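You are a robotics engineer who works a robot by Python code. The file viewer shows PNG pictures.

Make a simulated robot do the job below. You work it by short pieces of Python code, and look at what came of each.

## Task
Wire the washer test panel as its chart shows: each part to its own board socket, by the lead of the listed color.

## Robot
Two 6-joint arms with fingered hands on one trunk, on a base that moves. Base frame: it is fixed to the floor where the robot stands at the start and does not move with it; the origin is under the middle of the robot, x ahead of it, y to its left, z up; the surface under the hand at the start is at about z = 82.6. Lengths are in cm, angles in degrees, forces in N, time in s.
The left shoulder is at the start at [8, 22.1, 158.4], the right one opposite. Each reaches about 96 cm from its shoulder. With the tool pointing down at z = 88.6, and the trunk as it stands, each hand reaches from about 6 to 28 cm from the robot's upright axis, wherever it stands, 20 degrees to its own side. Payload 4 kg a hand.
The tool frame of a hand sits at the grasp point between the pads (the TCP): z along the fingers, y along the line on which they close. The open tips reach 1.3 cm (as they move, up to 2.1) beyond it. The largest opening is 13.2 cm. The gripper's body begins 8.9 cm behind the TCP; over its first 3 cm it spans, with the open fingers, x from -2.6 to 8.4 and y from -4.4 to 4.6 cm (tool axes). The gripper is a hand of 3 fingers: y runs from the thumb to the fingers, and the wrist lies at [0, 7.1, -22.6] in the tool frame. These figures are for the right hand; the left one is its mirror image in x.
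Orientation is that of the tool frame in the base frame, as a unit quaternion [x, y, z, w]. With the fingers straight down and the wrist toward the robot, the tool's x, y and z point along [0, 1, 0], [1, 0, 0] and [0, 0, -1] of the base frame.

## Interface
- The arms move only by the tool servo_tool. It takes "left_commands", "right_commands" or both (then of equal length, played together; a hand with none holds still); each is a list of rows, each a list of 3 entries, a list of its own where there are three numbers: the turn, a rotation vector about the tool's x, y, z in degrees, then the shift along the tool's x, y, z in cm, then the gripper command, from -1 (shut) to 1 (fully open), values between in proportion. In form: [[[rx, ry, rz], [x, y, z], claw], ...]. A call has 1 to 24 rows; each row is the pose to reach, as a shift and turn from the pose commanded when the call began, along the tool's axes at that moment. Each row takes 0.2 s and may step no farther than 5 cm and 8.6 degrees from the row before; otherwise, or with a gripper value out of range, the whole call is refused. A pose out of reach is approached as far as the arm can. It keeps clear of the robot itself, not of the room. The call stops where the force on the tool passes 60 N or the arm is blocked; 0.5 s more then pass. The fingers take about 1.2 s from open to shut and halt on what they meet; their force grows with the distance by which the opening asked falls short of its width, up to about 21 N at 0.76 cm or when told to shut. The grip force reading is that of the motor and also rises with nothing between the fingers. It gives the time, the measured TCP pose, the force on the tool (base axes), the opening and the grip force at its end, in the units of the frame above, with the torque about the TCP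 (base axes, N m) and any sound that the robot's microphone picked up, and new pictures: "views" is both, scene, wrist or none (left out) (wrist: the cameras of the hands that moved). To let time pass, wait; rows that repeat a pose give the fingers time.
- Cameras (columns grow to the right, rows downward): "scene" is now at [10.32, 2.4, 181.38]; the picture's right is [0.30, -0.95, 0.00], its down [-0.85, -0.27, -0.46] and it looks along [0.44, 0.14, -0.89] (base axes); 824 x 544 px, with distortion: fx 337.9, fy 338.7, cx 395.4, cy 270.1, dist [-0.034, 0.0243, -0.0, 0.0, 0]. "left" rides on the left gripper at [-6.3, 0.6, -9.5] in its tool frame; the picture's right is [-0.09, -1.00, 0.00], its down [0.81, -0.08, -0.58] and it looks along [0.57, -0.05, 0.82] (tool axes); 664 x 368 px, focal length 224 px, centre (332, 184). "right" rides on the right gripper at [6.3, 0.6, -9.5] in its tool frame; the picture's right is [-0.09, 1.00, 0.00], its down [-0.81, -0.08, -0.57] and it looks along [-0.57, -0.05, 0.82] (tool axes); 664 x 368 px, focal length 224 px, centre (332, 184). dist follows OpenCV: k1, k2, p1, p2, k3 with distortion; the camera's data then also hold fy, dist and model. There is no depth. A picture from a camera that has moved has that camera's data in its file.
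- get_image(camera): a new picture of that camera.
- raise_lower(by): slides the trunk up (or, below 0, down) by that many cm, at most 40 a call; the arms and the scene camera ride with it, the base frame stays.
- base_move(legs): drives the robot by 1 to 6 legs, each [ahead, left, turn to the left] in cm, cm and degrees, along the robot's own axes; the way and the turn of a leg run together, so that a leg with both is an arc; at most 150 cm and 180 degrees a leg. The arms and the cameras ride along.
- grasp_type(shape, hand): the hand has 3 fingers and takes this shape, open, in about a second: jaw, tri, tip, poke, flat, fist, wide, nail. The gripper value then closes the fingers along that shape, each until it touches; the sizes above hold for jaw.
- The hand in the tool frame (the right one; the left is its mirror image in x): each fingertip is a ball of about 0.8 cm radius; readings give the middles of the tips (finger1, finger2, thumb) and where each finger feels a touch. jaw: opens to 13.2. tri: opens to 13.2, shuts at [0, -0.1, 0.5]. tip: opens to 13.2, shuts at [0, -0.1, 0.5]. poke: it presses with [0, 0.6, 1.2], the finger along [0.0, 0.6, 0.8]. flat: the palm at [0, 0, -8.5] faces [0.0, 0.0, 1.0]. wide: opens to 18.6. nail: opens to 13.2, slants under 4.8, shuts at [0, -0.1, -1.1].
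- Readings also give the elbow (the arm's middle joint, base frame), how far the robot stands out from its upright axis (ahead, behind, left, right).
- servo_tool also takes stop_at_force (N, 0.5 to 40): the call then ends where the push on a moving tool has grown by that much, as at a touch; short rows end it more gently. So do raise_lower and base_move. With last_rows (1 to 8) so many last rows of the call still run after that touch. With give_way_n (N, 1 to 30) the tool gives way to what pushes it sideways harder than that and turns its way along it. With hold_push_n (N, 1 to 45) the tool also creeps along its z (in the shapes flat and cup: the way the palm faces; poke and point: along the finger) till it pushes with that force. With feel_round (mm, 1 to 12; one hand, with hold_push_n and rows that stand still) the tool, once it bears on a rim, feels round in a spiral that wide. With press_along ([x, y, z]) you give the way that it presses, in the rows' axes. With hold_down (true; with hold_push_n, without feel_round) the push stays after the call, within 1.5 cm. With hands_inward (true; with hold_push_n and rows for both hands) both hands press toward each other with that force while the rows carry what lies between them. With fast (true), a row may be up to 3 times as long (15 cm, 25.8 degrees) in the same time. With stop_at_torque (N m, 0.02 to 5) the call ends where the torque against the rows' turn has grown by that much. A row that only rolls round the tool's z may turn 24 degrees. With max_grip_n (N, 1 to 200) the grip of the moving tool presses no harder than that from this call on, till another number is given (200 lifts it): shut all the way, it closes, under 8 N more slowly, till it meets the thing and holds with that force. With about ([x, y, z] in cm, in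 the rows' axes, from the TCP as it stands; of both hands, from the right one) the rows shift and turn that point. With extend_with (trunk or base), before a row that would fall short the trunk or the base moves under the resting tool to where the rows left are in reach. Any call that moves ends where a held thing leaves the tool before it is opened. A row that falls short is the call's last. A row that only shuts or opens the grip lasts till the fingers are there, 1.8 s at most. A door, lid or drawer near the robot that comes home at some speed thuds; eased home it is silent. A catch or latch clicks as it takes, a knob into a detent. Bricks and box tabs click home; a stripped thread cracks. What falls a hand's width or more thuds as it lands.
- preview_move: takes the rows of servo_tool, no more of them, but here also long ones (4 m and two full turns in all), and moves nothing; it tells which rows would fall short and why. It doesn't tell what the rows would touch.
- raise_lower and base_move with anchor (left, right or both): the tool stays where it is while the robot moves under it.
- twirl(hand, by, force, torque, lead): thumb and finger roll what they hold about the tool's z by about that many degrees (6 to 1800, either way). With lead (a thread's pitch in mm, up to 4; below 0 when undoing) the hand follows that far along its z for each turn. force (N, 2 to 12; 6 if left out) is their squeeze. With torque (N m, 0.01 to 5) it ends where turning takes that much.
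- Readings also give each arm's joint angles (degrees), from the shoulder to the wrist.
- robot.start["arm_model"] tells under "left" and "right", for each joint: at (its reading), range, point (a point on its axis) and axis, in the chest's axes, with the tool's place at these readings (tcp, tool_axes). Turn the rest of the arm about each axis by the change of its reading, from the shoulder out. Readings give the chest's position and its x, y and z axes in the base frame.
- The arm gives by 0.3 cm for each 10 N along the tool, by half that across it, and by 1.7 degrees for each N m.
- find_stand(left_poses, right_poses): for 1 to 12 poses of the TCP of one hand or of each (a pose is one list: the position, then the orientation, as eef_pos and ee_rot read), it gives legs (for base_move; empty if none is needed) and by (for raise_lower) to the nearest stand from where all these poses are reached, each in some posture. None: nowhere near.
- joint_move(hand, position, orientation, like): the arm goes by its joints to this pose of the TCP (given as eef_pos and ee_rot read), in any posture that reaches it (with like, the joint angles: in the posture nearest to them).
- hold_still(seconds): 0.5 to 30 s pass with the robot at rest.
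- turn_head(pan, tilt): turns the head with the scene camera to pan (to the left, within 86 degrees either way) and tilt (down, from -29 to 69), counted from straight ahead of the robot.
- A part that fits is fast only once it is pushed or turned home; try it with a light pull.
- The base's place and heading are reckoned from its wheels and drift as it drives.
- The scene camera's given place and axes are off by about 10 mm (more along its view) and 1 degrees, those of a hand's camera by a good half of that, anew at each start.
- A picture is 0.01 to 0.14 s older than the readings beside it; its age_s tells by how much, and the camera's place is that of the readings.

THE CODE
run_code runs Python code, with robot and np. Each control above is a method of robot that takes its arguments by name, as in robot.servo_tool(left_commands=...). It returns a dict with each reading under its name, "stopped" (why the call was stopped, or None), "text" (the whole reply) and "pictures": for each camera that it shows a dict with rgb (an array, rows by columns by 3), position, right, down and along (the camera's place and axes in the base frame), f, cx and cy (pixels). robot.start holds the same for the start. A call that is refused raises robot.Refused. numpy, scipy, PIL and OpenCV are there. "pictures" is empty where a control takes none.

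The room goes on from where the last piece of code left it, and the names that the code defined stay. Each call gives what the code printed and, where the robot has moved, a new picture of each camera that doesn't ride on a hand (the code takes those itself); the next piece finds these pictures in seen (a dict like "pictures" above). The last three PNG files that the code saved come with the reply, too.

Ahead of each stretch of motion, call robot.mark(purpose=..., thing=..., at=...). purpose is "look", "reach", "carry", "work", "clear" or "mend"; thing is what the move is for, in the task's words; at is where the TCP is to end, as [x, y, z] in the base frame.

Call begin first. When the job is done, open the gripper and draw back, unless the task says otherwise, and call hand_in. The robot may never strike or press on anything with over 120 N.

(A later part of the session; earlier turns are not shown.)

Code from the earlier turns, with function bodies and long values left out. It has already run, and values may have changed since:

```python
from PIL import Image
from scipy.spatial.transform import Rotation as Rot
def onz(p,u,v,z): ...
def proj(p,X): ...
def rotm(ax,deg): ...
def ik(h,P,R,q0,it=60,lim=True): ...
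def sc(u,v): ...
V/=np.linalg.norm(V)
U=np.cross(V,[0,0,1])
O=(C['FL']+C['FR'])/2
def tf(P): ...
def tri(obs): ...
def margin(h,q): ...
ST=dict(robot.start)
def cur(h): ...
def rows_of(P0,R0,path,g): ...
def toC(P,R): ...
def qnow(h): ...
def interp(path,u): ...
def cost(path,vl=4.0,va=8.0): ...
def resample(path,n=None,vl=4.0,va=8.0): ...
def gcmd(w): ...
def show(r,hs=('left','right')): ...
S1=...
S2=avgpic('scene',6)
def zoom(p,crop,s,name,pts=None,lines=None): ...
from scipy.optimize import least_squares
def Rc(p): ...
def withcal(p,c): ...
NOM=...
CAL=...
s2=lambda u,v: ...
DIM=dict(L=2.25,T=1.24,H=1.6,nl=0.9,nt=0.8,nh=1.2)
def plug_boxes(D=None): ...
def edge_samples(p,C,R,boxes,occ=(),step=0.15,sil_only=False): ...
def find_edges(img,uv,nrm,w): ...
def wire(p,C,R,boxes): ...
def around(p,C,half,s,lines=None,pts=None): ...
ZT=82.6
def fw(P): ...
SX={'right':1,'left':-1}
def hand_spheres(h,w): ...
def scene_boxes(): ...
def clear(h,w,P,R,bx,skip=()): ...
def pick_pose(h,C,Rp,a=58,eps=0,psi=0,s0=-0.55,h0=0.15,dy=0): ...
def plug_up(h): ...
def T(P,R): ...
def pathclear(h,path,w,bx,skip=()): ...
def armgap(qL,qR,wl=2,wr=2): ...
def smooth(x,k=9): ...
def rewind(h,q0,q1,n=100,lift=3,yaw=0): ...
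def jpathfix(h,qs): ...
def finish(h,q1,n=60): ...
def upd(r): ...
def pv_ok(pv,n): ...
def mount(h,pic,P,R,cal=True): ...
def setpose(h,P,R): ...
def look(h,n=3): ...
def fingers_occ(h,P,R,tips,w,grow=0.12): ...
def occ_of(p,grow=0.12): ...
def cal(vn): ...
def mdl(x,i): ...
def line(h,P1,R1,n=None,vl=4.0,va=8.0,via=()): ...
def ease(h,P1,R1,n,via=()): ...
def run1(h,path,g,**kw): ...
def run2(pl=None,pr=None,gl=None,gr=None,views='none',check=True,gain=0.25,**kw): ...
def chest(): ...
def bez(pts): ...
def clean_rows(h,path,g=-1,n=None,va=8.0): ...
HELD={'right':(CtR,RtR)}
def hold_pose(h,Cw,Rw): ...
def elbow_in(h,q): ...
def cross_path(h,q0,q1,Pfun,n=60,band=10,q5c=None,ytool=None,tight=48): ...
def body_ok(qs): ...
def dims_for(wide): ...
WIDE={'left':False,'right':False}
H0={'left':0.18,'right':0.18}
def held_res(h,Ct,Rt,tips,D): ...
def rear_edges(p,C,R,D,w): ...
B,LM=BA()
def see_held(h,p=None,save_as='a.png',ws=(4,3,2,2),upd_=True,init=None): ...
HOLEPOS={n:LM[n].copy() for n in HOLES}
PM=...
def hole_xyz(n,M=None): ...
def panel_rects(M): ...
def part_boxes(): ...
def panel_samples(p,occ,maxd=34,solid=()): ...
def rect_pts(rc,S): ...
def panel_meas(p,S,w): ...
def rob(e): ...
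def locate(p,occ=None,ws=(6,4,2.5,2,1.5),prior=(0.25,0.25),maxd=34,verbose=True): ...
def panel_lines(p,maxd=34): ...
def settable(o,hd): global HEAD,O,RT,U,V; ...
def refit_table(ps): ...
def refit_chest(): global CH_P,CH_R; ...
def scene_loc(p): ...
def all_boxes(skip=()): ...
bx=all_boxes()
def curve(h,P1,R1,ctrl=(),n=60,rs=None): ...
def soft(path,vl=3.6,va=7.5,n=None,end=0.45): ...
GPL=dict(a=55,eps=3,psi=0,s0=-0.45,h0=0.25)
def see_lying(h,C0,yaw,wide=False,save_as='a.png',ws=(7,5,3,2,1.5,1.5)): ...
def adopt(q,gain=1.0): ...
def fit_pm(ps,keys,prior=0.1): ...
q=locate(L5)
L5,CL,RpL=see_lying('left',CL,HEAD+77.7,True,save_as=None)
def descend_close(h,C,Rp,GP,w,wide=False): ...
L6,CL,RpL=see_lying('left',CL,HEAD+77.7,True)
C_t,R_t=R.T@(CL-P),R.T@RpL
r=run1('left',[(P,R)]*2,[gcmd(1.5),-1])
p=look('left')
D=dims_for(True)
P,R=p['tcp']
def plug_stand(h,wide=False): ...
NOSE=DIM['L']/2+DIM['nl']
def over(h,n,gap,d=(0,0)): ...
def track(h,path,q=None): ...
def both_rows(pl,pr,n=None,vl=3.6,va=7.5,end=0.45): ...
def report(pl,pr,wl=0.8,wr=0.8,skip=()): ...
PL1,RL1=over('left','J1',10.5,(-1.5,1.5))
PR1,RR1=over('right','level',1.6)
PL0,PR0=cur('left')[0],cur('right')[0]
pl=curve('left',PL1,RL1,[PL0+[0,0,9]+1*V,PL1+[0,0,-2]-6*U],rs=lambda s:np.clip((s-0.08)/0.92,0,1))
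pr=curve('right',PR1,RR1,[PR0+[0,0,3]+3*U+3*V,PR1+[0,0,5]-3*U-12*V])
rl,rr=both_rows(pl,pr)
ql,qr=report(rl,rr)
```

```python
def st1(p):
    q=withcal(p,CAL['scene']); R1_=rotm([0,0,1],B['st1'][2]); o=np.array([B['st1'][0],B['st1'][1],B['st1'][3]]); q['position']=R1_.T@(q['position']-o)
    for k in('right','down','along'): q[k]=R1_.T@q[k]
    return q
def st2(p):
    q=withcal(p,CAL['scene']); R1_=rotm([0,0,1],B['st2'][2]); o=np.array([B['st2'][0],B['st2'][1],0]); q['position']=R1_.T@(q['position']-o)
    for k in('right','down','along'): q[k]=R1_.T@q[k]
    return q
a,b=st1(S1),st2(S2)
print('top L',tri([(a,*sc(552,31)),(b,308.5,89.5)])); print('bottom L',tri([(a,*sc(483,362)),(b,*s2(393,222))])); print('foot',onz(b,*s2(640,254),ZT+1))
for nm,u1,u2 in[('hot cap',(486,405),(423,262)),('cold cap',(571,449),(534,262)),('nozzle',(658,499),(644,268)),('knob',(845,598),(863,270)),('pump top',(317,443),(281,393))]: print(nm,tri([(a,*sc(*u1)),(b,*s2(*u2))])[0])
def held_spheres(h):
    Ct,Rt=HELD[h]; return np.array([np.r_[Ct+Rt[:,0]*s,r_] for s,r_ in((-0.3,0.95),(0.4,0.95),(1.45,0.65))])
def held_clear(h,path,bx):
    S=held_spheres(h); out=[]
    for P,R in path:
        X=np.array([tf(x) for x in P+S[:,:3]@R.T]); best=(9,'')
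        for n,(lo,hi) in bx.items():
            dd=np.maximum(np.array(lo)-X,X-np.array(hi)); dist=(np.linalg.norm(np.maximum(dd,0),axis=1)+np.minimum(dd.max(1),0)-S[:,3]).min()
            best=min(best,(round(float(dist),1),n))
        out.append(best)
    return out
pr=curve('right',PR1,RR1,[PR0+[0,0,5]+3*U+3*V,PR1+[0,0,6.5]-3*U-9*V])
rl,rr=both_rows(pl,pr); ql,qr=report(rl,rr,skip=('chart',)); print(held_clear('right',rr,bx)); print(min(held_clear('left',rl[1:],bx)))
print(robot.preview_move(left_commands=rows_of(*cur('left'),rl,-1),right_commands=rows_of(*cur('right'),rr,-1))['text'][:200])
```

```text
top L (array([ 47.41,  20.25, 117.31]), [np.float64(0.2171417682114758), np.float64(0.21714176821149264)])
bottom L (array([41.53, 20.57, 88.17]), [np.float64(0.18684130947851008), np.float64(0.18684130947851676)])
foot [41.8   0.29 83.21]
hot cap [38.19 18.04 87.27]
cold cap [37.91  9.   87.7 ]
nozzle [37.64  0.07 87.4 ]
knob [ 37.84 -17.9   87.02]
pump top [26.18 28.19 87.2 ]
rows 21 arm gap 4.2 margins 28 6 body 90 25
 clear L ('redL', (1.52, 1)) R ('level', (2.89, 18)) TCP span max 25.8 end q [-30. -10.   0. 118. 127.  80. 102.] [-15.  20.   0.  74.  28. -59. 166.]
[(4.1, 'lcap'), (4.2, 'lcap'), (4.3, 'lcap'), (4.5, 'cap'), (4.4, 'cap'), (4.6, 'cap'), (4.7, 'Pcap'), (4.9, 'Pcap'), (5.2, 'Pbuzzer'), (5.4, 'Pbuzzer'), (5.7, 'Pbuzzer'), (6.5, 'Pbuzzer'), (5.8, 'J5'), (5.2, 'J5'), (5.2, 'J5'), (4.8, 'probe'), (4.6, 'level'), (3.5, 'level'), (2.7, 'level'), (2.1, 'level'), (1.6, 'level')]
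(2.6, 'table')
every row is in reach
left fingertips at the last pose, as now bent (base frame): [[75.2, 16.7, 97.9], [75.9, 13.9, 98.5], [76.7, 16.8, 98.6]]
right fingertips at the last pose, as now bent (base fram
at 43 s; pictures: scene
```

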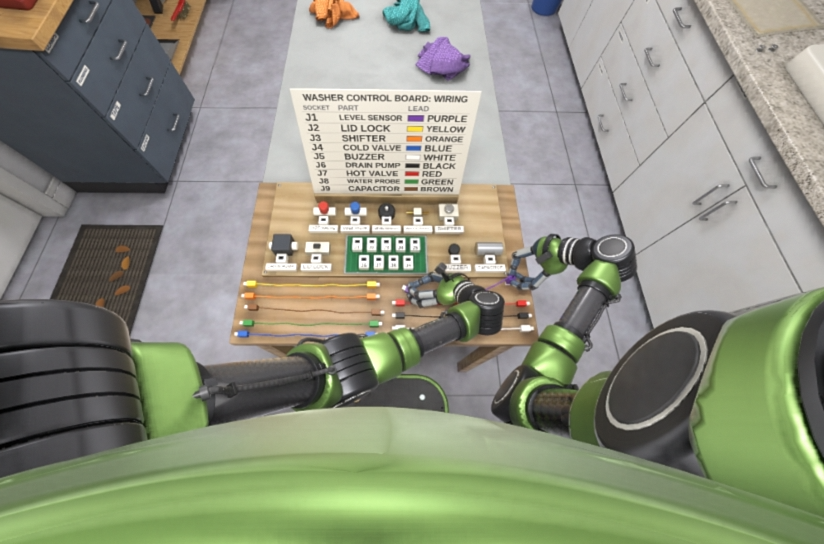

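```python
_sb=scene_boxes
def scene_boxes():
    b=_sb(); b.pop('chart')
    for i in range(7): b['chart%d'%i]=((41.3+i*0.95 if i else 41,-21,0),(50,21,92.7+i*4.7 if i<6 else 118))
    return b
def part_boxes():
    z=ZT+1; H=HOLEPOS; d={'pump':(1.9,6.2,2.5,4.05),'lid':(1.8,4.6,3.2,2.4),'hot':(2.3,4.7,1.2,4.4),'cold':(2.3,4.7,1.2,4.4),'level':(2.8,3.7,0.5,4.2),'probe':(1.5,3.6,3,2),'shifter':(1.7,5.4,2.7,3.6),'buzzer':(1.5,4.3,1.5,2.4),'cap':(1.6,4.9,3.5,3.4)}
    return {'P'+n:((H[n][0]+a,H[n][1]-w,0),(H[n][0]+b,H[n][1]+w,z+hh)) for n,(a,b,w,hh) in d.items()}
bx=all_boxes()
robot.mark(purpose='carry',thing='purple lead',at=list(PR1))
r=run2(rl,rr,-1,-1); show(r)
pR=see_held('right',save_as=None); pL=see_held('left',save_as=None)
Image.fromarray(np.hstack([pL['im'],pR['im']])).save('a.png')
qR=locate(pR); qL=locate(pL)
def plug_world(h,q=None):
    P,R=cur(h); Ct,Rt=HELD[h]; return P+R@Ct,R@Rt
adopt(qR); adopt(qL)
CR_,RR_=plug_world('right'); print('right nose',tf(CR_+RR_[:,0]*NOSE)-hole_xyz('level'),RT.T@RR_[:,0])
zoom(qR,(0,0,664,368),2,'r.png',lines=panel_lines(qR,25)); zoom(qL,(0,0,664,368),2,'l.png',lines=wire(qL,CR_,RR_,plug_boxes()))
```

```text
t 48.9 stopped None
left TCP(table) [25.27 10.05 98.57] F [0.3, 0.5, -0.6] w 0.85 gf 20.7 q [-29.7, -10.5, 0.0, 118.8, 126.5, 79.8, 101.8] tips [[-1.14, -0.15, 0.05], [1.22, 1.5, 0.56], [-0.07, -1.12, 0.28]]
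right TCP(table) [34.9  -0.7  90.01] F [0.2, 0.5, 0.5] w 0.81 gf 21.1 q [-14.6, 20.0, 0.0, 75.0, 27.9, -59.0, 165.9] tips [[1.19, -0.15, -0.04], [-1.21, 1.16, 0.38], [-0.03, -1.06, 0.37]]
   left_touch : [None, [0.86, 1.09, 0.53], [0.14, -0.48, 0.24]]
   right_touch : [None, [-0.85, 0.91, 0.37], [-0.21, -0.47, 0.29]]
   left joints allow a turn about the tool's z of : [70.0, -60.0]
   right joints allow a turn about the tool's z of : [0.0, -110.0]
right held: change [-0.06  0.02 -0.   -0.75  2.28 -5.22] scale 0.963 sd [0.06 0.04 0.08 0.89 0.97 1.22] n 28 med px 0.12 a 75.0
   tips in plug frame [[-0.57, 1.08, 1.64], [-0.66, -1.21, 0.08], [-0.55, 1.31, 0.07]] nose tip in tool [-0.04  0.27  2.98]
left held: change [ 0.04 -0.07  0.   -0.55  0.88  0.76] scale 0.973 sd [0.03 0.03 0.1  1.33 0.77 0.81] n 30 med px 0.17 a 55.3
   tips in plug frame [[0.09, -1.11, 1.45], [-0.46, 1.46, 0.18], [-0.49, -1.47, 0.16]] nose tip in tool [-0.68  0.6   2.6 ]
located: shift [0.02 0.06 0.05] turn [-0.11 -0.16  0.08] n 277 med px 0.24 sd [0.02 0.02 0.01]
located: shift [0.04 0.02 0.08] turn [-0.19  0.01  0.16] n 569 med px 0.16 sd [0.03 0.02 0.01]
right nose [-0.14  0.18  1.73] [-0.09  0.04 -0.99]
at 49 s; pictures: scene, a.png, r.png, l.png
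```

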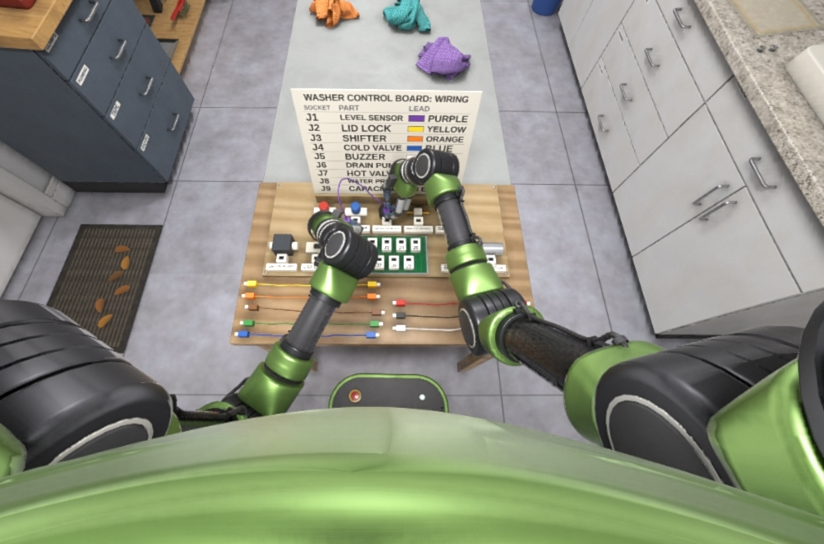

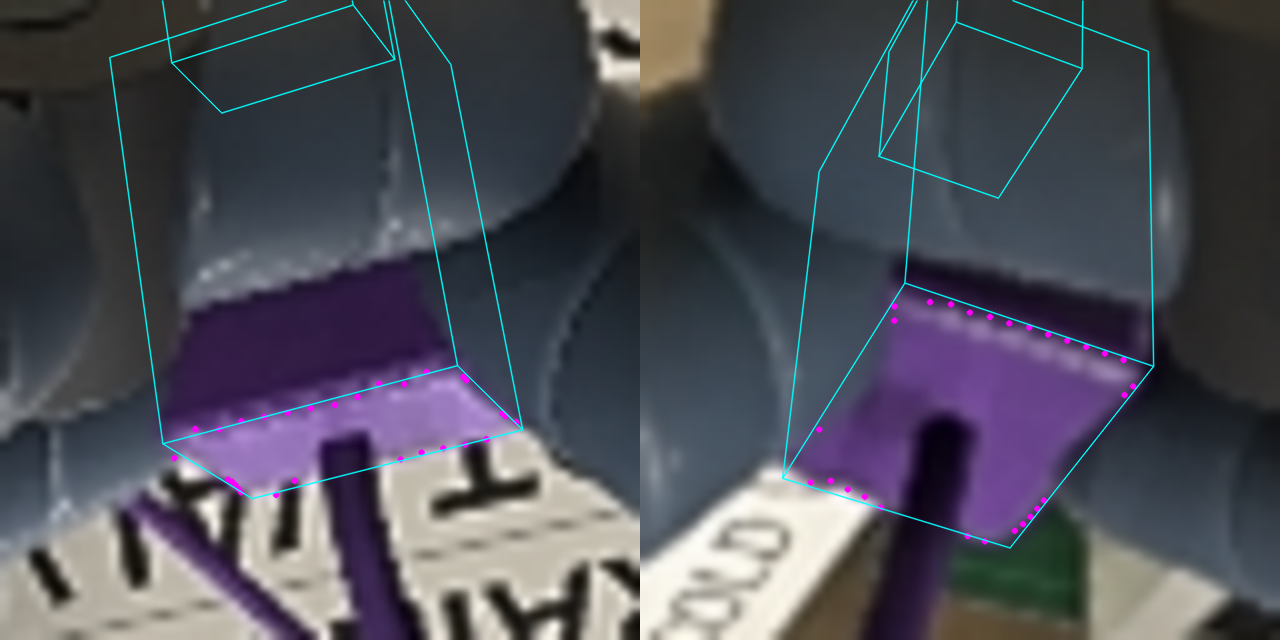

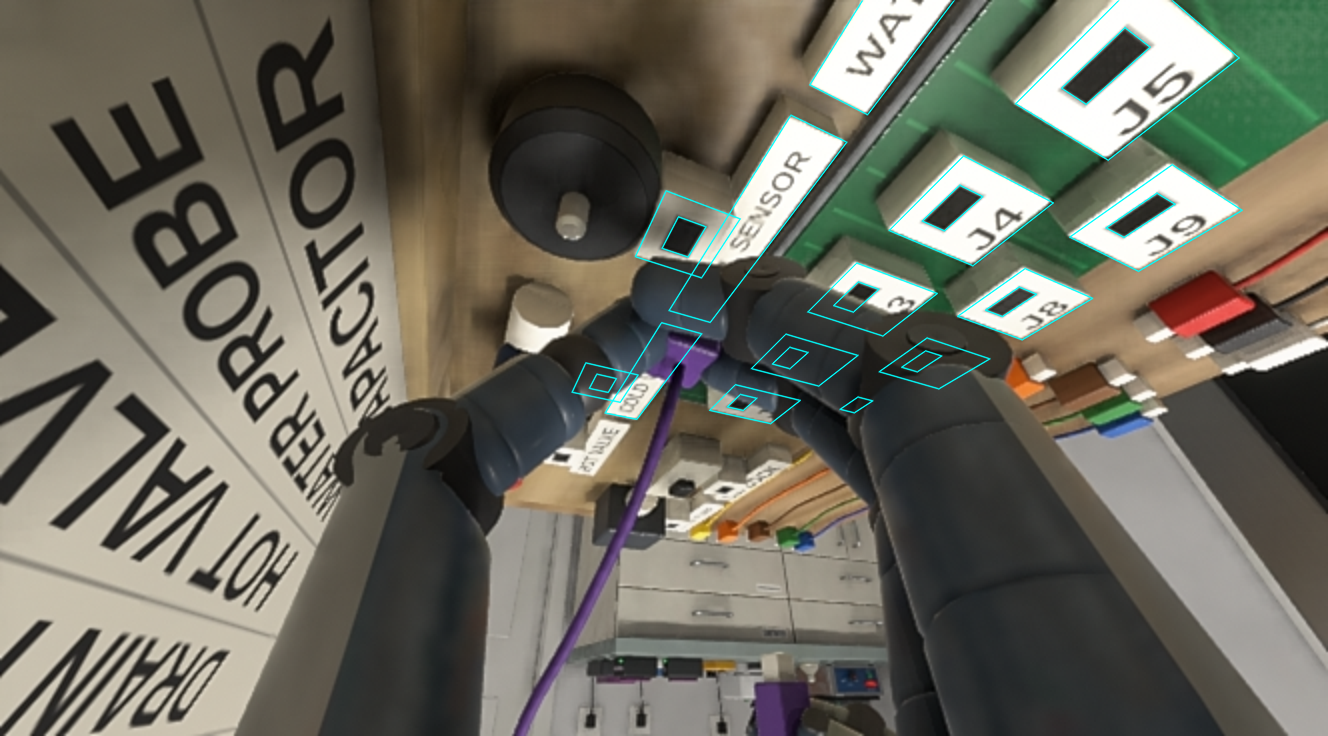

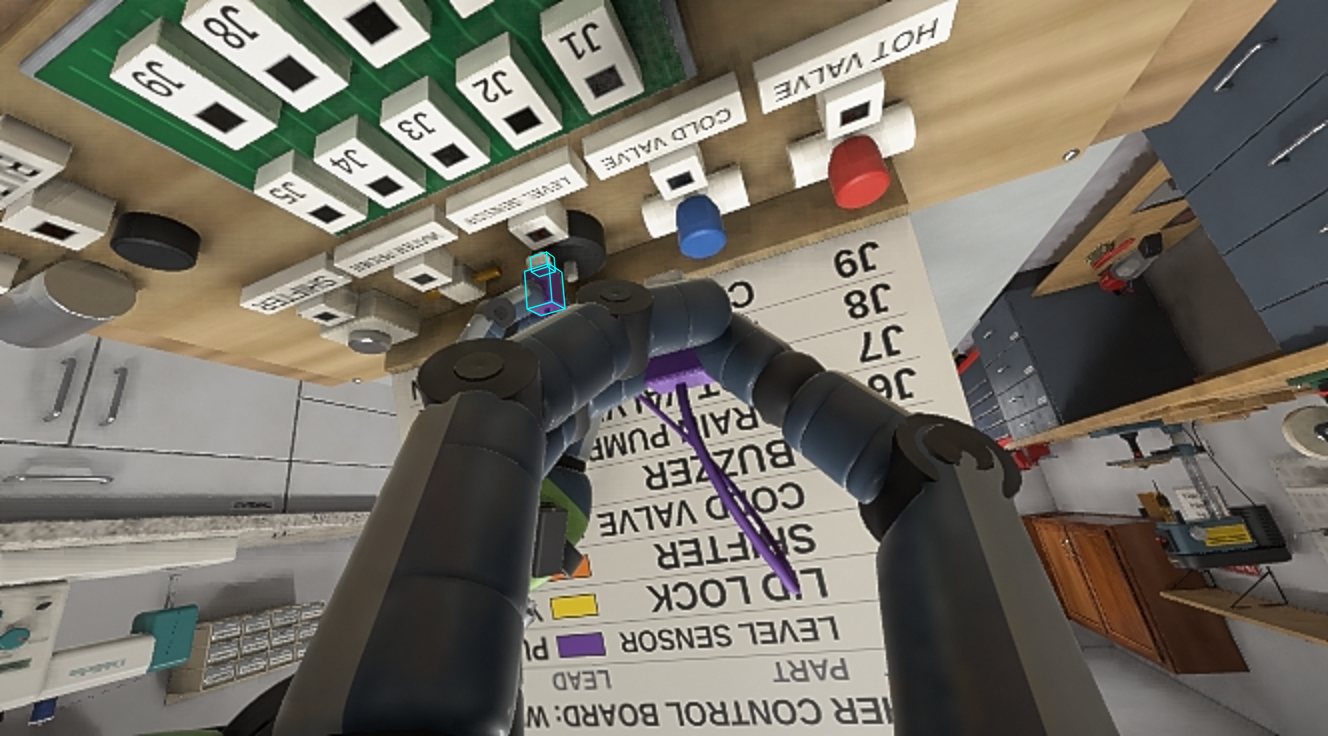

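```python
qL=locate(look('left',6),verbose=False)
C=CR_+RR_[:,0]*1.6
Image.fromarray(np.hstack([around(qL,C,28,12),around(qL,C,28,12,wire(qL,CR_,RR_,plug_boxes())+panel_lines(qL))])).save('a.png')
```

```text
at 49 s; pictures: a.png
```

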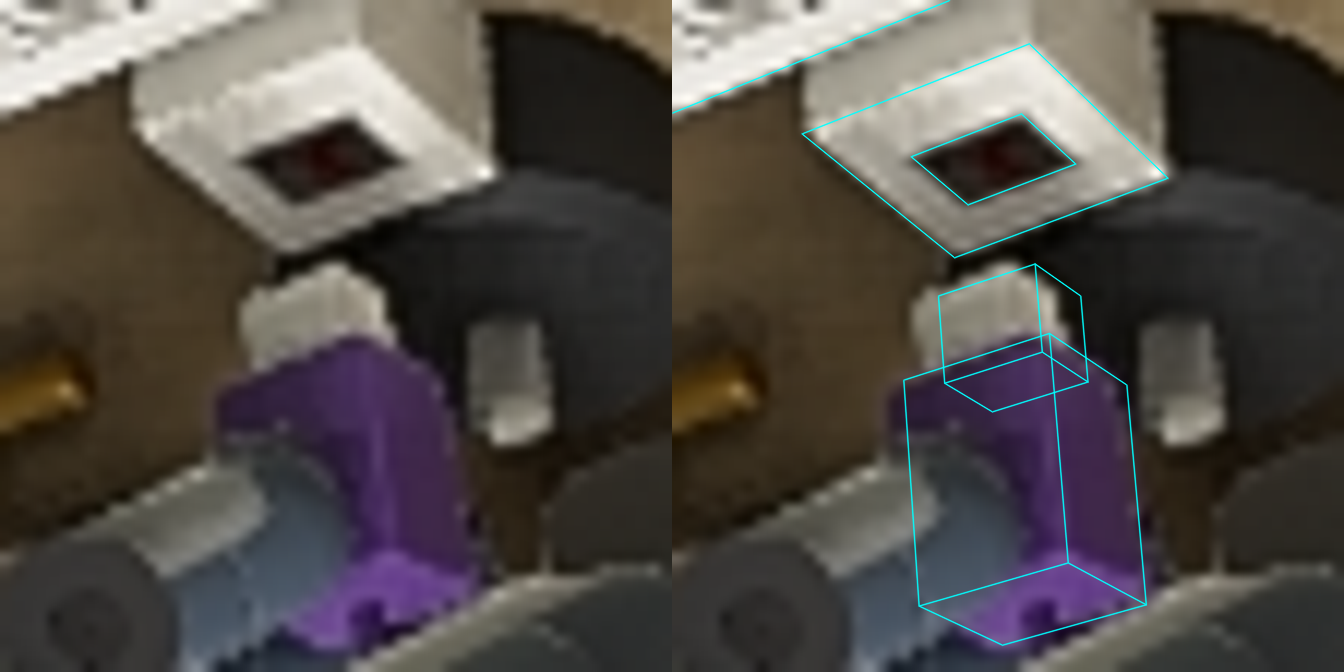

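```python
KH={False:1.0,True:1.0}
def fuse(h,qo,qx,save_as='a.png',ws=(3.5,3,2,1.5,1.5),kh_sd=0.03):
    """plug of hand h from its own picture qo (located, adopted) and cross pictures qx"""
    P,R=qo['tcp']; C0,R0=HELD[h]; D=dims_for(WIDE[h]); boxes=plug_boxes(D); x=np.zeros(8)
    pose=lambda x:(C0+R0@x[:3],R0@Rot.from_rotvec(x[3:6],degrees=True).as_matrix())
    kk=lambda x:np.array([1,0.965+x[6],(0.965+x[6])*(KH[WIDE[h]]+x[7])])
    for w in ws:
        Ct,Rt=pose(x); k=kk(x); data=[]
        try: L_,E,N=rear_edges(qo,P+R@Ct,R@Rt,dict(D,T=D['T']*k[1],H=D['H']*k[2]),max(w,2)); L_=L_/k
        except ValueError: L_=None
        for q in qx:
            occ=occ_of(qo,0.03)+(occ_of(q,0.1) if 'hand' in q else [])
            S=edge_samples(q,P+R@Ct,R@Rt,boxes,occ,step=0.11)
            if not S: continue
            Xl=np.array([boxes[s[0]][0]+boxes[s[0]][1]*s[2] for s in S]); ax=np.eye(3)[[s[1] for s in S]]
            X=P+(Ct+Xl@Rt.T)@R.T; uv=proj(q,X); tg=proj(q,X+0.01*ax@(R@Rt).T)-uv; tg/=np.linalg.norm(tg,axis=1)[:,None]; nr=np.stack([-tg[:,1],tg[:,0]],1)
            off,st=find_edges(q['rgb'].astype(float),uv,nr,w); ins=(uv[:,0]>3)&(uv[:,1]>3)&(uv[:,0]<q['rgb'].shape[1]-4)&(uv[:,1]<q['rgb'].shape[0]-4)
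            data.append((q,Xl,uv+nr*off[:,None],nr,np.array([s[3] for s in S])*np.clip((st-15)/20,0,1)*ins))
        def res(x):
            Ct,Rt=pose(x); o=[held_res(h,Ct,Rt,qo['tips'],D)*0.7,x/[0.5,0.5,0.5,15,15,15,0.015,kh_sd]]
            if L_ is not None: o.append(rob(((proj(qo,P+(Ct+(L_*kk(x))@Rt.T)@R.T)-E)*N).sum(1)/0.5))
            for q,Xl,e,nr,wt in data: o.append(wt*rob(((proj(q,P+(Ct+Xl@Rt.T)@R.T)-e)*nr).sum(1)/(0.45*max(1,w/1.5))))
            return np.concatenate(o)
        s=least_squares(res,x+1e-4); x=s.x
    Ct,Rt=pose(x); HELD[h]=(Ct,Rt); q_=np.array([SX[h]*0.906,0.423,0]); a=np.degrees(np.arctan2(Rt[2,0],Rt[:,0]@q_))
    print(h,'fused: change',x[:6],'k',kk(x)[1:].round(3).tolist(),'a',round(a,1),'cross pts',[int((d_[4]>0.3).sum()) for d_ in data],'tips',((qo['tips']-Ct)@Rt).round(2).tolist())
    C,Rw=P+R@Ct,R@Rt
    ims=[around(qo,C-Rw[:,0]*0.5,30,9,wire(qo,C,Rw,boxes),E if L_ is not None else None)]+[around(q,C+Rw[:,0]*1.0,30,9,wire(q,C,Rw,boxes),e[wt>0.3]) for q,Xl,e,nr,wt in data]
    if save_as: Image.fromarray(np.hstack(ims)).save(save_as)
def nose_off(h,n):
    C,Rw=plug_world(h); dR=Rot.from_matrix(RT.T@Rw@plug_stand(h,WIDE[h]).T@RT).as_rotvec(degrees=True)
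    o=tf(C+Rw[:,0]*NOSE)-hole_xyz(n); print('nose against',n,o,'tilt',dR); return o
fit_pm([qL,qR],['dj','duJ1','duJ2','duB','jf','jb','hu','hv'],0.08)
qR=adopt(locate(look('right',4))); qL=adopt(locate(qL))
fuse('right',qR,[qL],kh_sd=0.08); nose_off('right','level')
```

```text
{'dj': np.float64(0.005), 'duJ1': np.float64(-0.042), 'duJ2': np.float64(-0.014), 'duB': np.float64(-0.001), 'jf': np.float64(2.525), 'jb': np.float64(1.167), 'hu': np.float64(0.465), 'hv': np.float64(0.645)}
located: shift [-0.04 -0.01  0.03] turn [ 0.06 -0.08 -0.  ] n 295 med px 0.23 sd [0.02 0.02 0.01]
located: shift [-0.03 -0.02 -0.  ] turn [-0.02  0.03  0.03] n 569 med px 0.12 sd [0.02 0.02 0.01]
right fused: change [ 0.03 -0.04  0.03 -2.56 -4.02 -2.4 ] k [0.969, 1.051] a 71.0 cross pts [75] tips [[-0.53, 1.02, 1.69], [-0.63, -1.2, 0.04], [-0.63, 1.31, 0.14]]
nose against level [-0.28 -0.01  1.73] tilt [-1.5   7.45  3.28]
at 49 s; pictures: a.png
```

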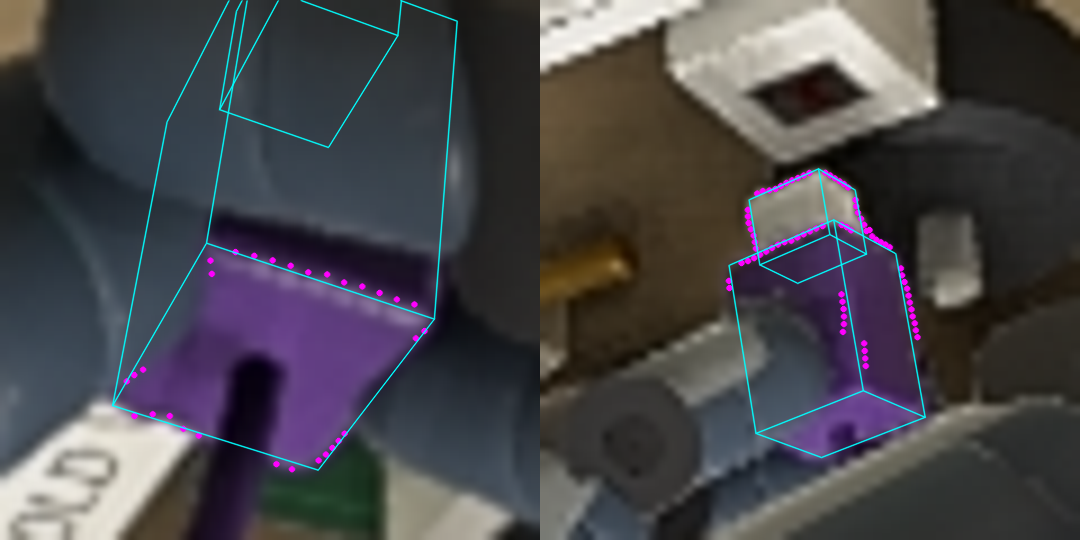

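```python
KH[False]=1.07
P1,R1_=over('right','level',0.45); print(track('right',[(P1,R1_)]).round(0),clear('right',0.8,*T(*over('right','level',-0.92)),bx)[:3])
robot.mark(purpose='work',thing='purple lead into the level sensor',at=list(over('right','level',-0.92)[0]))
r=run1('right',ease('right',P1,R1_,4),-1); show(r,['right'])
def measure(h,n,cross=True,extra=(),n_=3):
    o='left' if h=='right' else 'right'
    qo=adopt(locate(look(h,n_),verbose=False)); qx=[adopt(locate(look(o,n_),verbose=False))] if cross else []
    fuse(h,qo,qx+list(extra)); off=nose_off(h,n); return qo,qx,off
qR,(qL,),off=measure('right','level')
```

```text
[[-15.  15.   0.  79.  28. -50. 165.]] [('Plevel', (0.14, 38)), ('level', (0.45, 18)), ('chart0', (0.84, 47))]
t 50.2 stopped None
right TCP(table) [34.82 -0.73 88.88] F [-0.3, -0.4, 0.1] w 0.74 gf 20.8 q [-15.1, 14.9, 0.0, 79.0, 27.8, -49.9, 164.8] tips [[1.19, -0.15, -0.04], [-1.21, 1.16, 0.38], [-0.03, -1.06, 0.37]]
   left_touch : [None, [0.87, 1.06, 0.52], [0.13, -0.54, 0.22]]
   right_touch : [None, [-0.94, 0.82, 0.39], [-0.2, -0.43, 0.26]]
   right joints allow a turn about the tool's z of : [0.0, -340.0]
right fused: change [ 0.01  0.02  0.01  1.86 -0.13  0.72] k [0.967, 1.049] a 70.9 cross pts [105] tips [[-0.53, 1.06, 1.65], [-0.66, -1.21, 0.08], [-0.63, 1.3, 0.1]]
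nose against level [ 0.16 -0.04  0.48] tilt [-0.34 -0.57 -1.6 ]
at 50 s; pictures: scene, a.png
```

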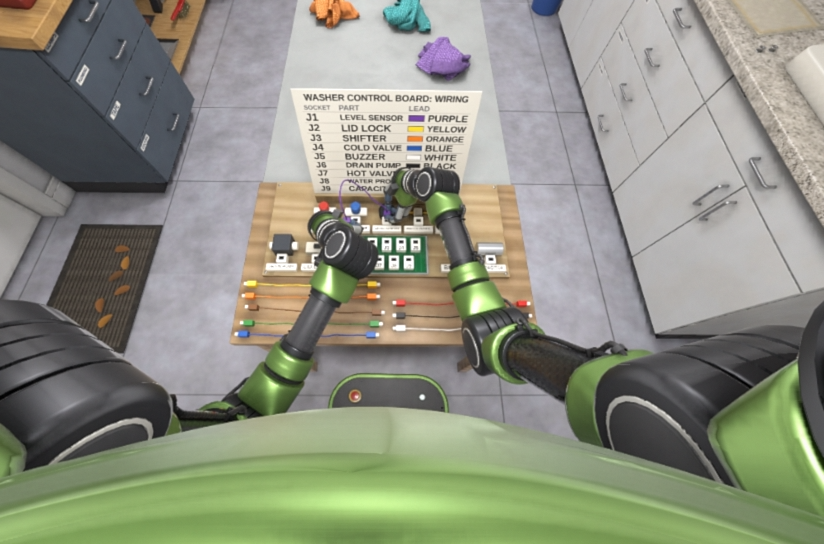

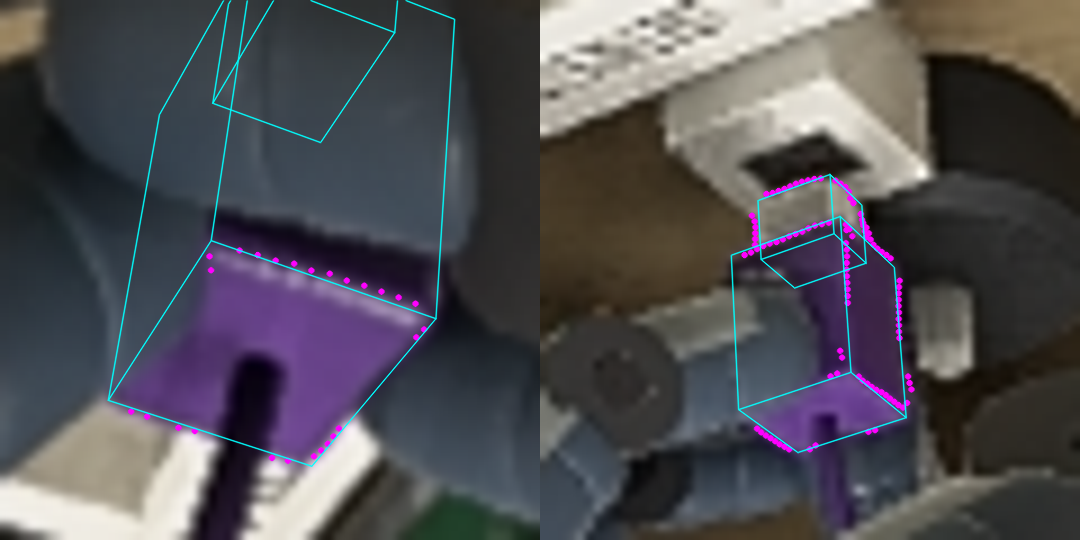

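```python
def ease_in(h,n,off,force=4,to=-0.95,step=0.12,lat=1.0):
    P,R=cur(h); g0=off[2]; sh=-(off[0]*U+off[1]*V)*lat
    path=[(P+sh+[0,0,min(0,0.3-g0)*k],R) for k in(0.6,1.0)]
    g=min(g0,0.3)
    while g>to+1e-6: g=max(to,g-step); path.append((P+sh+[0,0,g-g0],R))
    r=run1(h,path,-1,stop_at_force=force); print('rows',len(path)); show(r,[h]); print('torque',r[h+'_ft_torque']); return r
r=ease_in('right','level',off)
qR,(qL,),off=measure('right','level')
```

```text
rows 13
t 52.7 stopped stopped in row 10 (right hand): the force on the tool changed by as much as was asked; the commanded pose now lies on the row's line, as far along as the tool got
right TCP(table) [34.8  -0.74 88.23] F [0.4, -0.6, -0.7] w 0.72 gf 20.9 q [-15.2, 14.7, 0.0, 78.1, 28.2, -48.9, 164.2] tips [[1.19, -0.15, -0.04], [-1.21, 1.16, 0.38], [0.01, -0.88, 0.31]]
   left_touch : [None, [0.95, 0.98, 0.5], [0.11, -0.55, 0.4]]
   right_touch : [None, [-0.89, 0.79, 0.46], [-0.23, -0.37, 0.29]]
   right joints allow a turn about the tool's z of : [0.0, -340.0]
   stopped in row 10 (right hand) : the force on the tool changed by as much as was asked; the commanded pose now lies on the row's line, as far along as the tool got
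torque [-0.02, 0.01, 0.02]
right fused: change [-0.    0.02  0.   -0.25  0.73  1.69] k [0.963, 1.033] a 71.5 cross pts [98] tips [[-0.51, 1.05, 1.64], [-0.7, -1.21, 0.06], [-0.61, 1.16, 0.22]]
nose against level [ 0.1  -0.01 -0.21] tilt [ 0.32 -2.23 -1.3 ]
at 53 s; pictures: scene, a.png
```

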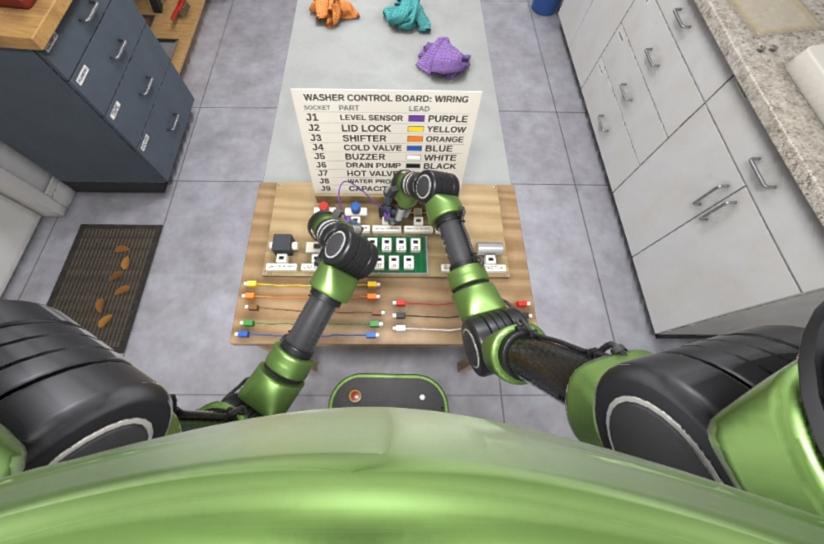

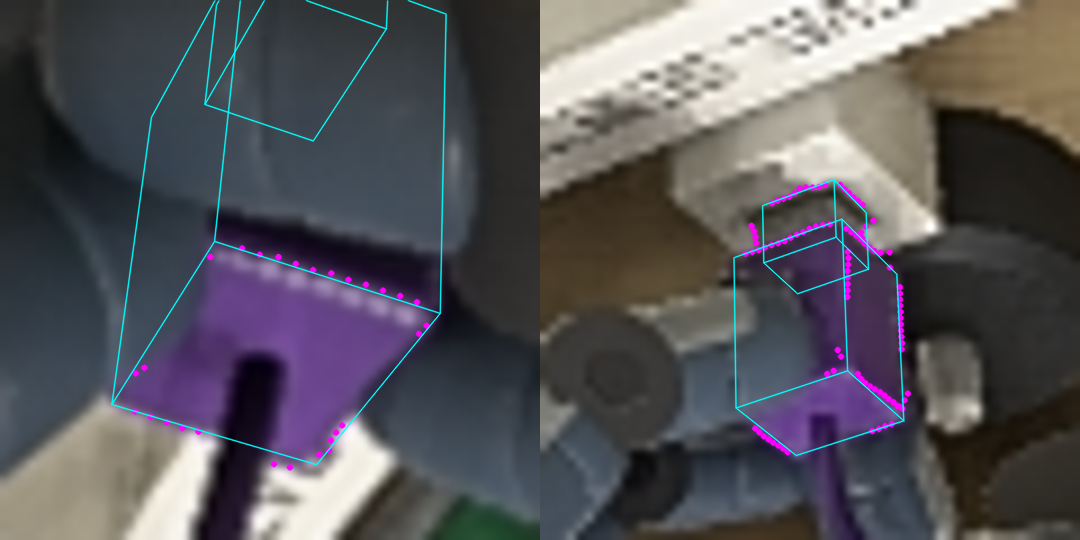

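```python
r=ease_in('right','level',off,force=12,to=-1.15,step=0.1,lat=0.9)
print([l for l in r['text'].split('\n') if 'sound' in l or 'click' in l])
qR,(qL,),off=measure('right','level')
```

```text
rows 12
t 55.5 stopped None
right TCP(table) [34.68 -0.77 87.38] F [-0.4, -0.7, 9.2] w 0.78 gf 20.8 q [-15.0, 14.7, 0.0, 76.9, 29.2, -47.7, 163.1] tips [[1.19, -0.15, -0.04], [-1.21, 1.32, 0.38], [0.03, -0.87, 0.17]]
   left_touch : [None, [0.96, 1.01, 0.45], [0.2, -0.61, 0.4]]
   right_touch : [None, [-0.91, 0.79, 0.39], [-0.2, -0.42, 0.2]]
   right joints allow a turn about the tool's z of : [0.0, -340.0]
torque [0.06, 0.04, 0.03]
[]
right fused: change [-0.06 -0.04  0.01 -0.53  0.38  0.67] k [0.967, 1.052] a 71.9 cross pts [101] tips [[-0.45, 1.08, 1.64], [-0.63, -1.3, 0.11], [-0.66, 1.21, 0.29]]
nose against level [ 0.03  0.02 -0.72] tilt [ 1.07 -3.14 -0.78]
at 56 s; pictures: scene, a.png
```

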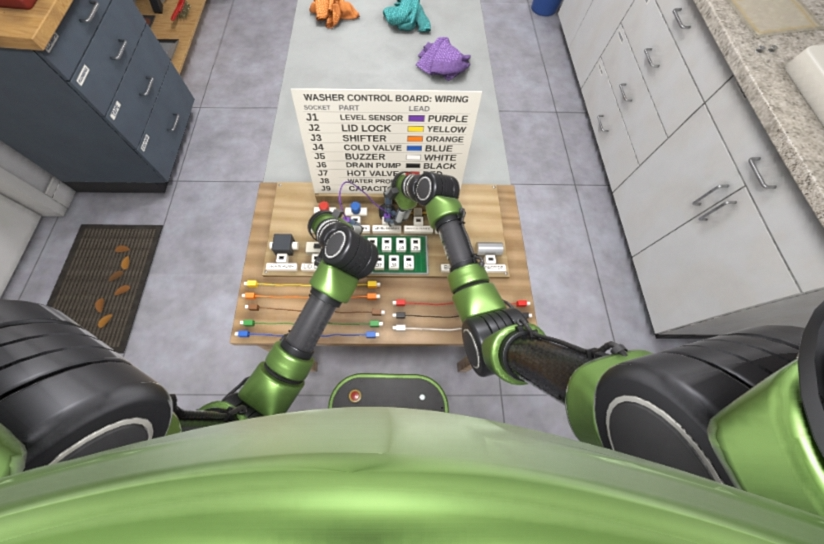

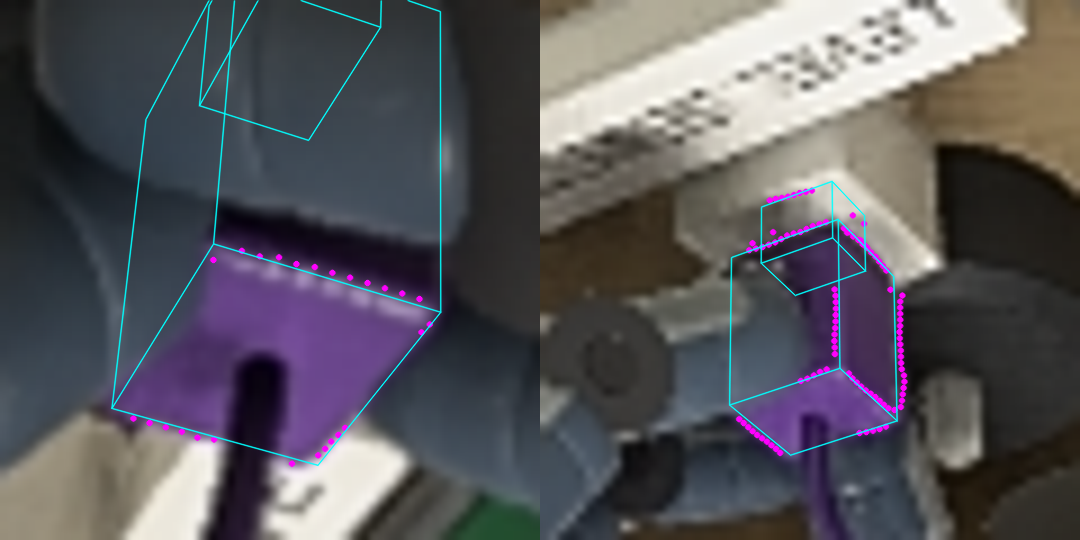

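```python
def press(h,d,force,n=6,side=(0,0)):
    P,R=cur(h); sh=side[0]*U+side[1]*V
    r=run1(h,[(P+sh*min(1,2*i/n)+[0,0,-d*i/n],R) for i in range(1,n+1)],-1,stop_at_force=force); show(r,[h]); print('torque',r[h+'_ft_torque']); return r
r=press('right',0.55,12)
qR,(qL,),off=measure('right','level')
```

```text
t 56.9 stopped None
right TCP(table) [34.69 -0.75 87.17] F [-0.6, -0.4, 14.8] w 0.73 gf 20.9 q [-15.0, 14.9, 0.0, 76.1, 29.6, -47.2, 162.8] tips [[1.19, -0.15, -0.04], [-1.21, 1.32, 0.38], [0.03, -0.87, 0.17]]
   left_touch : [None, [0.94, 1.06, 0.41], [0.15, -0.51, 0.38]]
   right_touch : [None, [-0.97, 0.78, 0.35], [-0.25, -0.44, 0.17]]
   right joints allow a turn about the tool's z of : [0.0, -340.0]
   heard : snap
torque [0.11, 0.07, 0.02]
right fused: change [-0.06  0.01  0.02  0.93  0.06  0.37] k [0.959, 1.029] a 71.9 cross pts [99] tips [[-0.38, 1.1, 1.61], [-0.58, -1.31, 0.11], [-0.59, 1.21, 0.25]]
nose against level [ 0.12  0.05 -0.89] tilt [ 1.26 -3.5  -1.75]
at 57 s; pictures: scene, a.png
```

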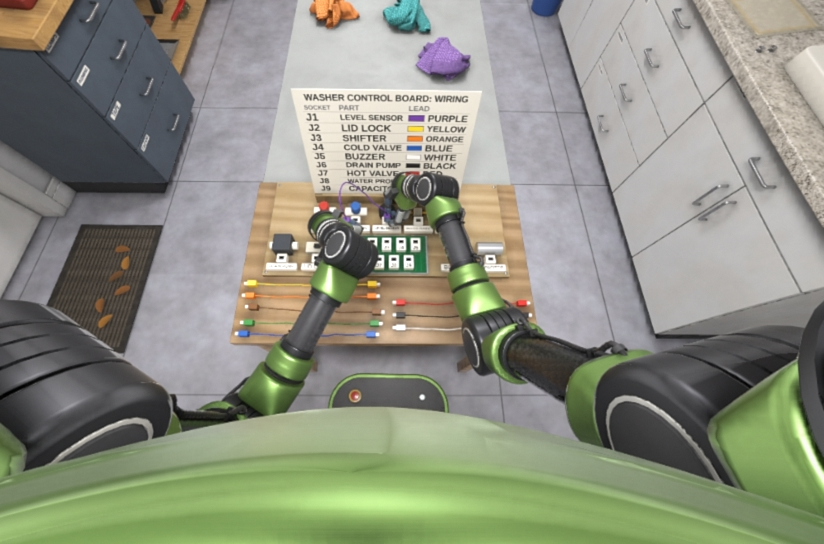

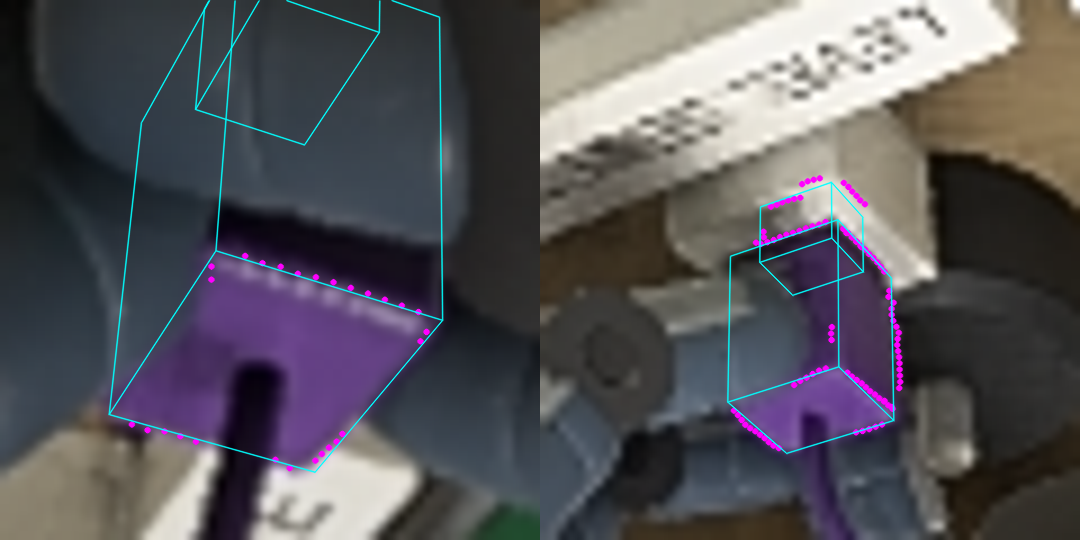

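```python
P,R=cur('right'); Pseat=P.copy()
r=run1('right',[(P+[0,0,z],R) for z in(0.35,0.7,0.95,0.95)],-1); show(r,['right'])
qR,(qL,),off=measure('right','level')
```

```text
!! pose off right [-0.07 -0.12 -0.95]
t 57.7 stopped None
right TCP(table) [34.74 -0.82 87.42] F [2.3, 0.4, -0.2] w 0.76 gf 21.2 q [-15.1, 14.7, 0.0, 77.0, 28.8, -47.9, 163.5] tips [[1.19, -0.15, -0.04], [-1.21, 1.32, 0.38], [-0.03, -0.91, 0.28]]
   left_touch : [None, [0.9, 0.97, 0.46], [0.21, -0.59, 0.36]]
   right_touch : [None, [-0.87, 0.8, 0.33], [-0.17, -0.34, 0.31]]
   right joints allow a turn about the tool's z of : [0.0, -340.0]
right fused: change [ 0.13  0.03 -0.06  1.48  0.57  1.39] k [0.972, 1.038] a 72.4 cross pts [102] tips [[-0.5, 1.12, 1.63], [-0.74, -1.32, 0.2], [-0.61, 1.2, 0.17]]
nose against level [ 0.17  0.09 -0.9 ] tilt [ 1.55 -4.69 -3.23]
at 58 s; pictures: scene, a.png
```

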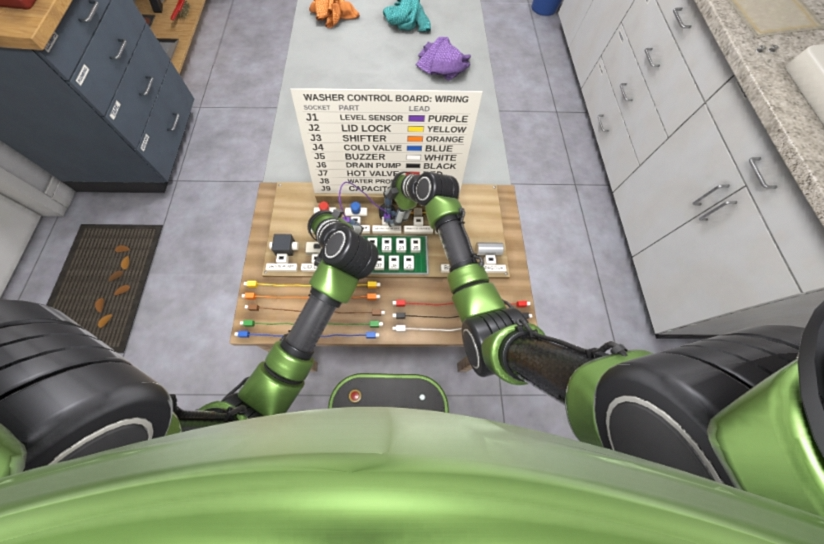

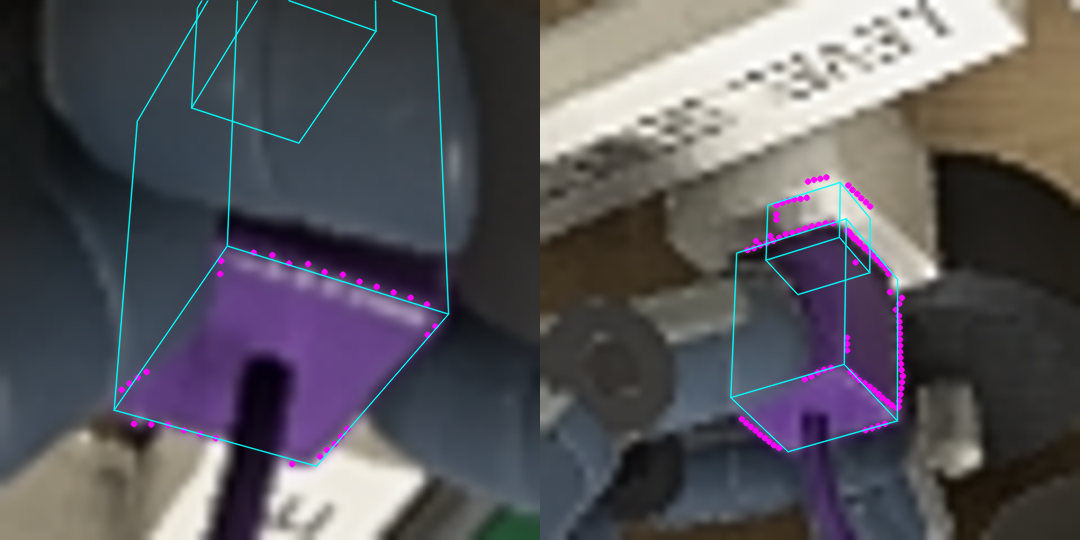

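```python
P,R=cur('right')
r=run1('right',[(P+[0,0,z],R) for z in(0.25,0.25,0.25)],-1); show(r,['right'])
qR,(qL,),off=measure('right','level')
```

```text
t 58.4 stopped None
right TCP(table) [34.72 -0.72 87.74] F [0.3, -0.2, -6.1] w 0.72 gf 21.5 q [-15.2, 14.5, 0.0, 77.4, 28.5, -48.1, 163.8] tips [[1.19, -0.15, -0.04], [-1.25, 1.35, 0.5], [-0.03, -0.91, 0.28]]
   left_mean force : [-0.16, -0.22, 0.04]
   left_touch : [None, [0.89, 0.92, 0.47], [0.16, -0.58, 0.41]]
   right_mean force : [1.39, -0.76, -5.4]
   right_touch : [None, [-0.83, 0.78, 0.37], [-0.13, -0.37, 0.26]]
   right joints allow a turn about the tool's z of : [0.0, -340.0]
right fused: change [ 0.07 -0.01  0.03 -1.08 -0.73  1.21] k [0.97, 1.042] a 71.6 cross pts [93] tips [[-0.53, 1.11, 1.63], [-0.74, -1.36, 0.09], [-0.65, 1.22, 0.16]]
nose against level [ 0.14  0.04 -0.86] tilt [ 0.63 -5.85 -2.16]
at 58 s; pictures: scene, a.png
```

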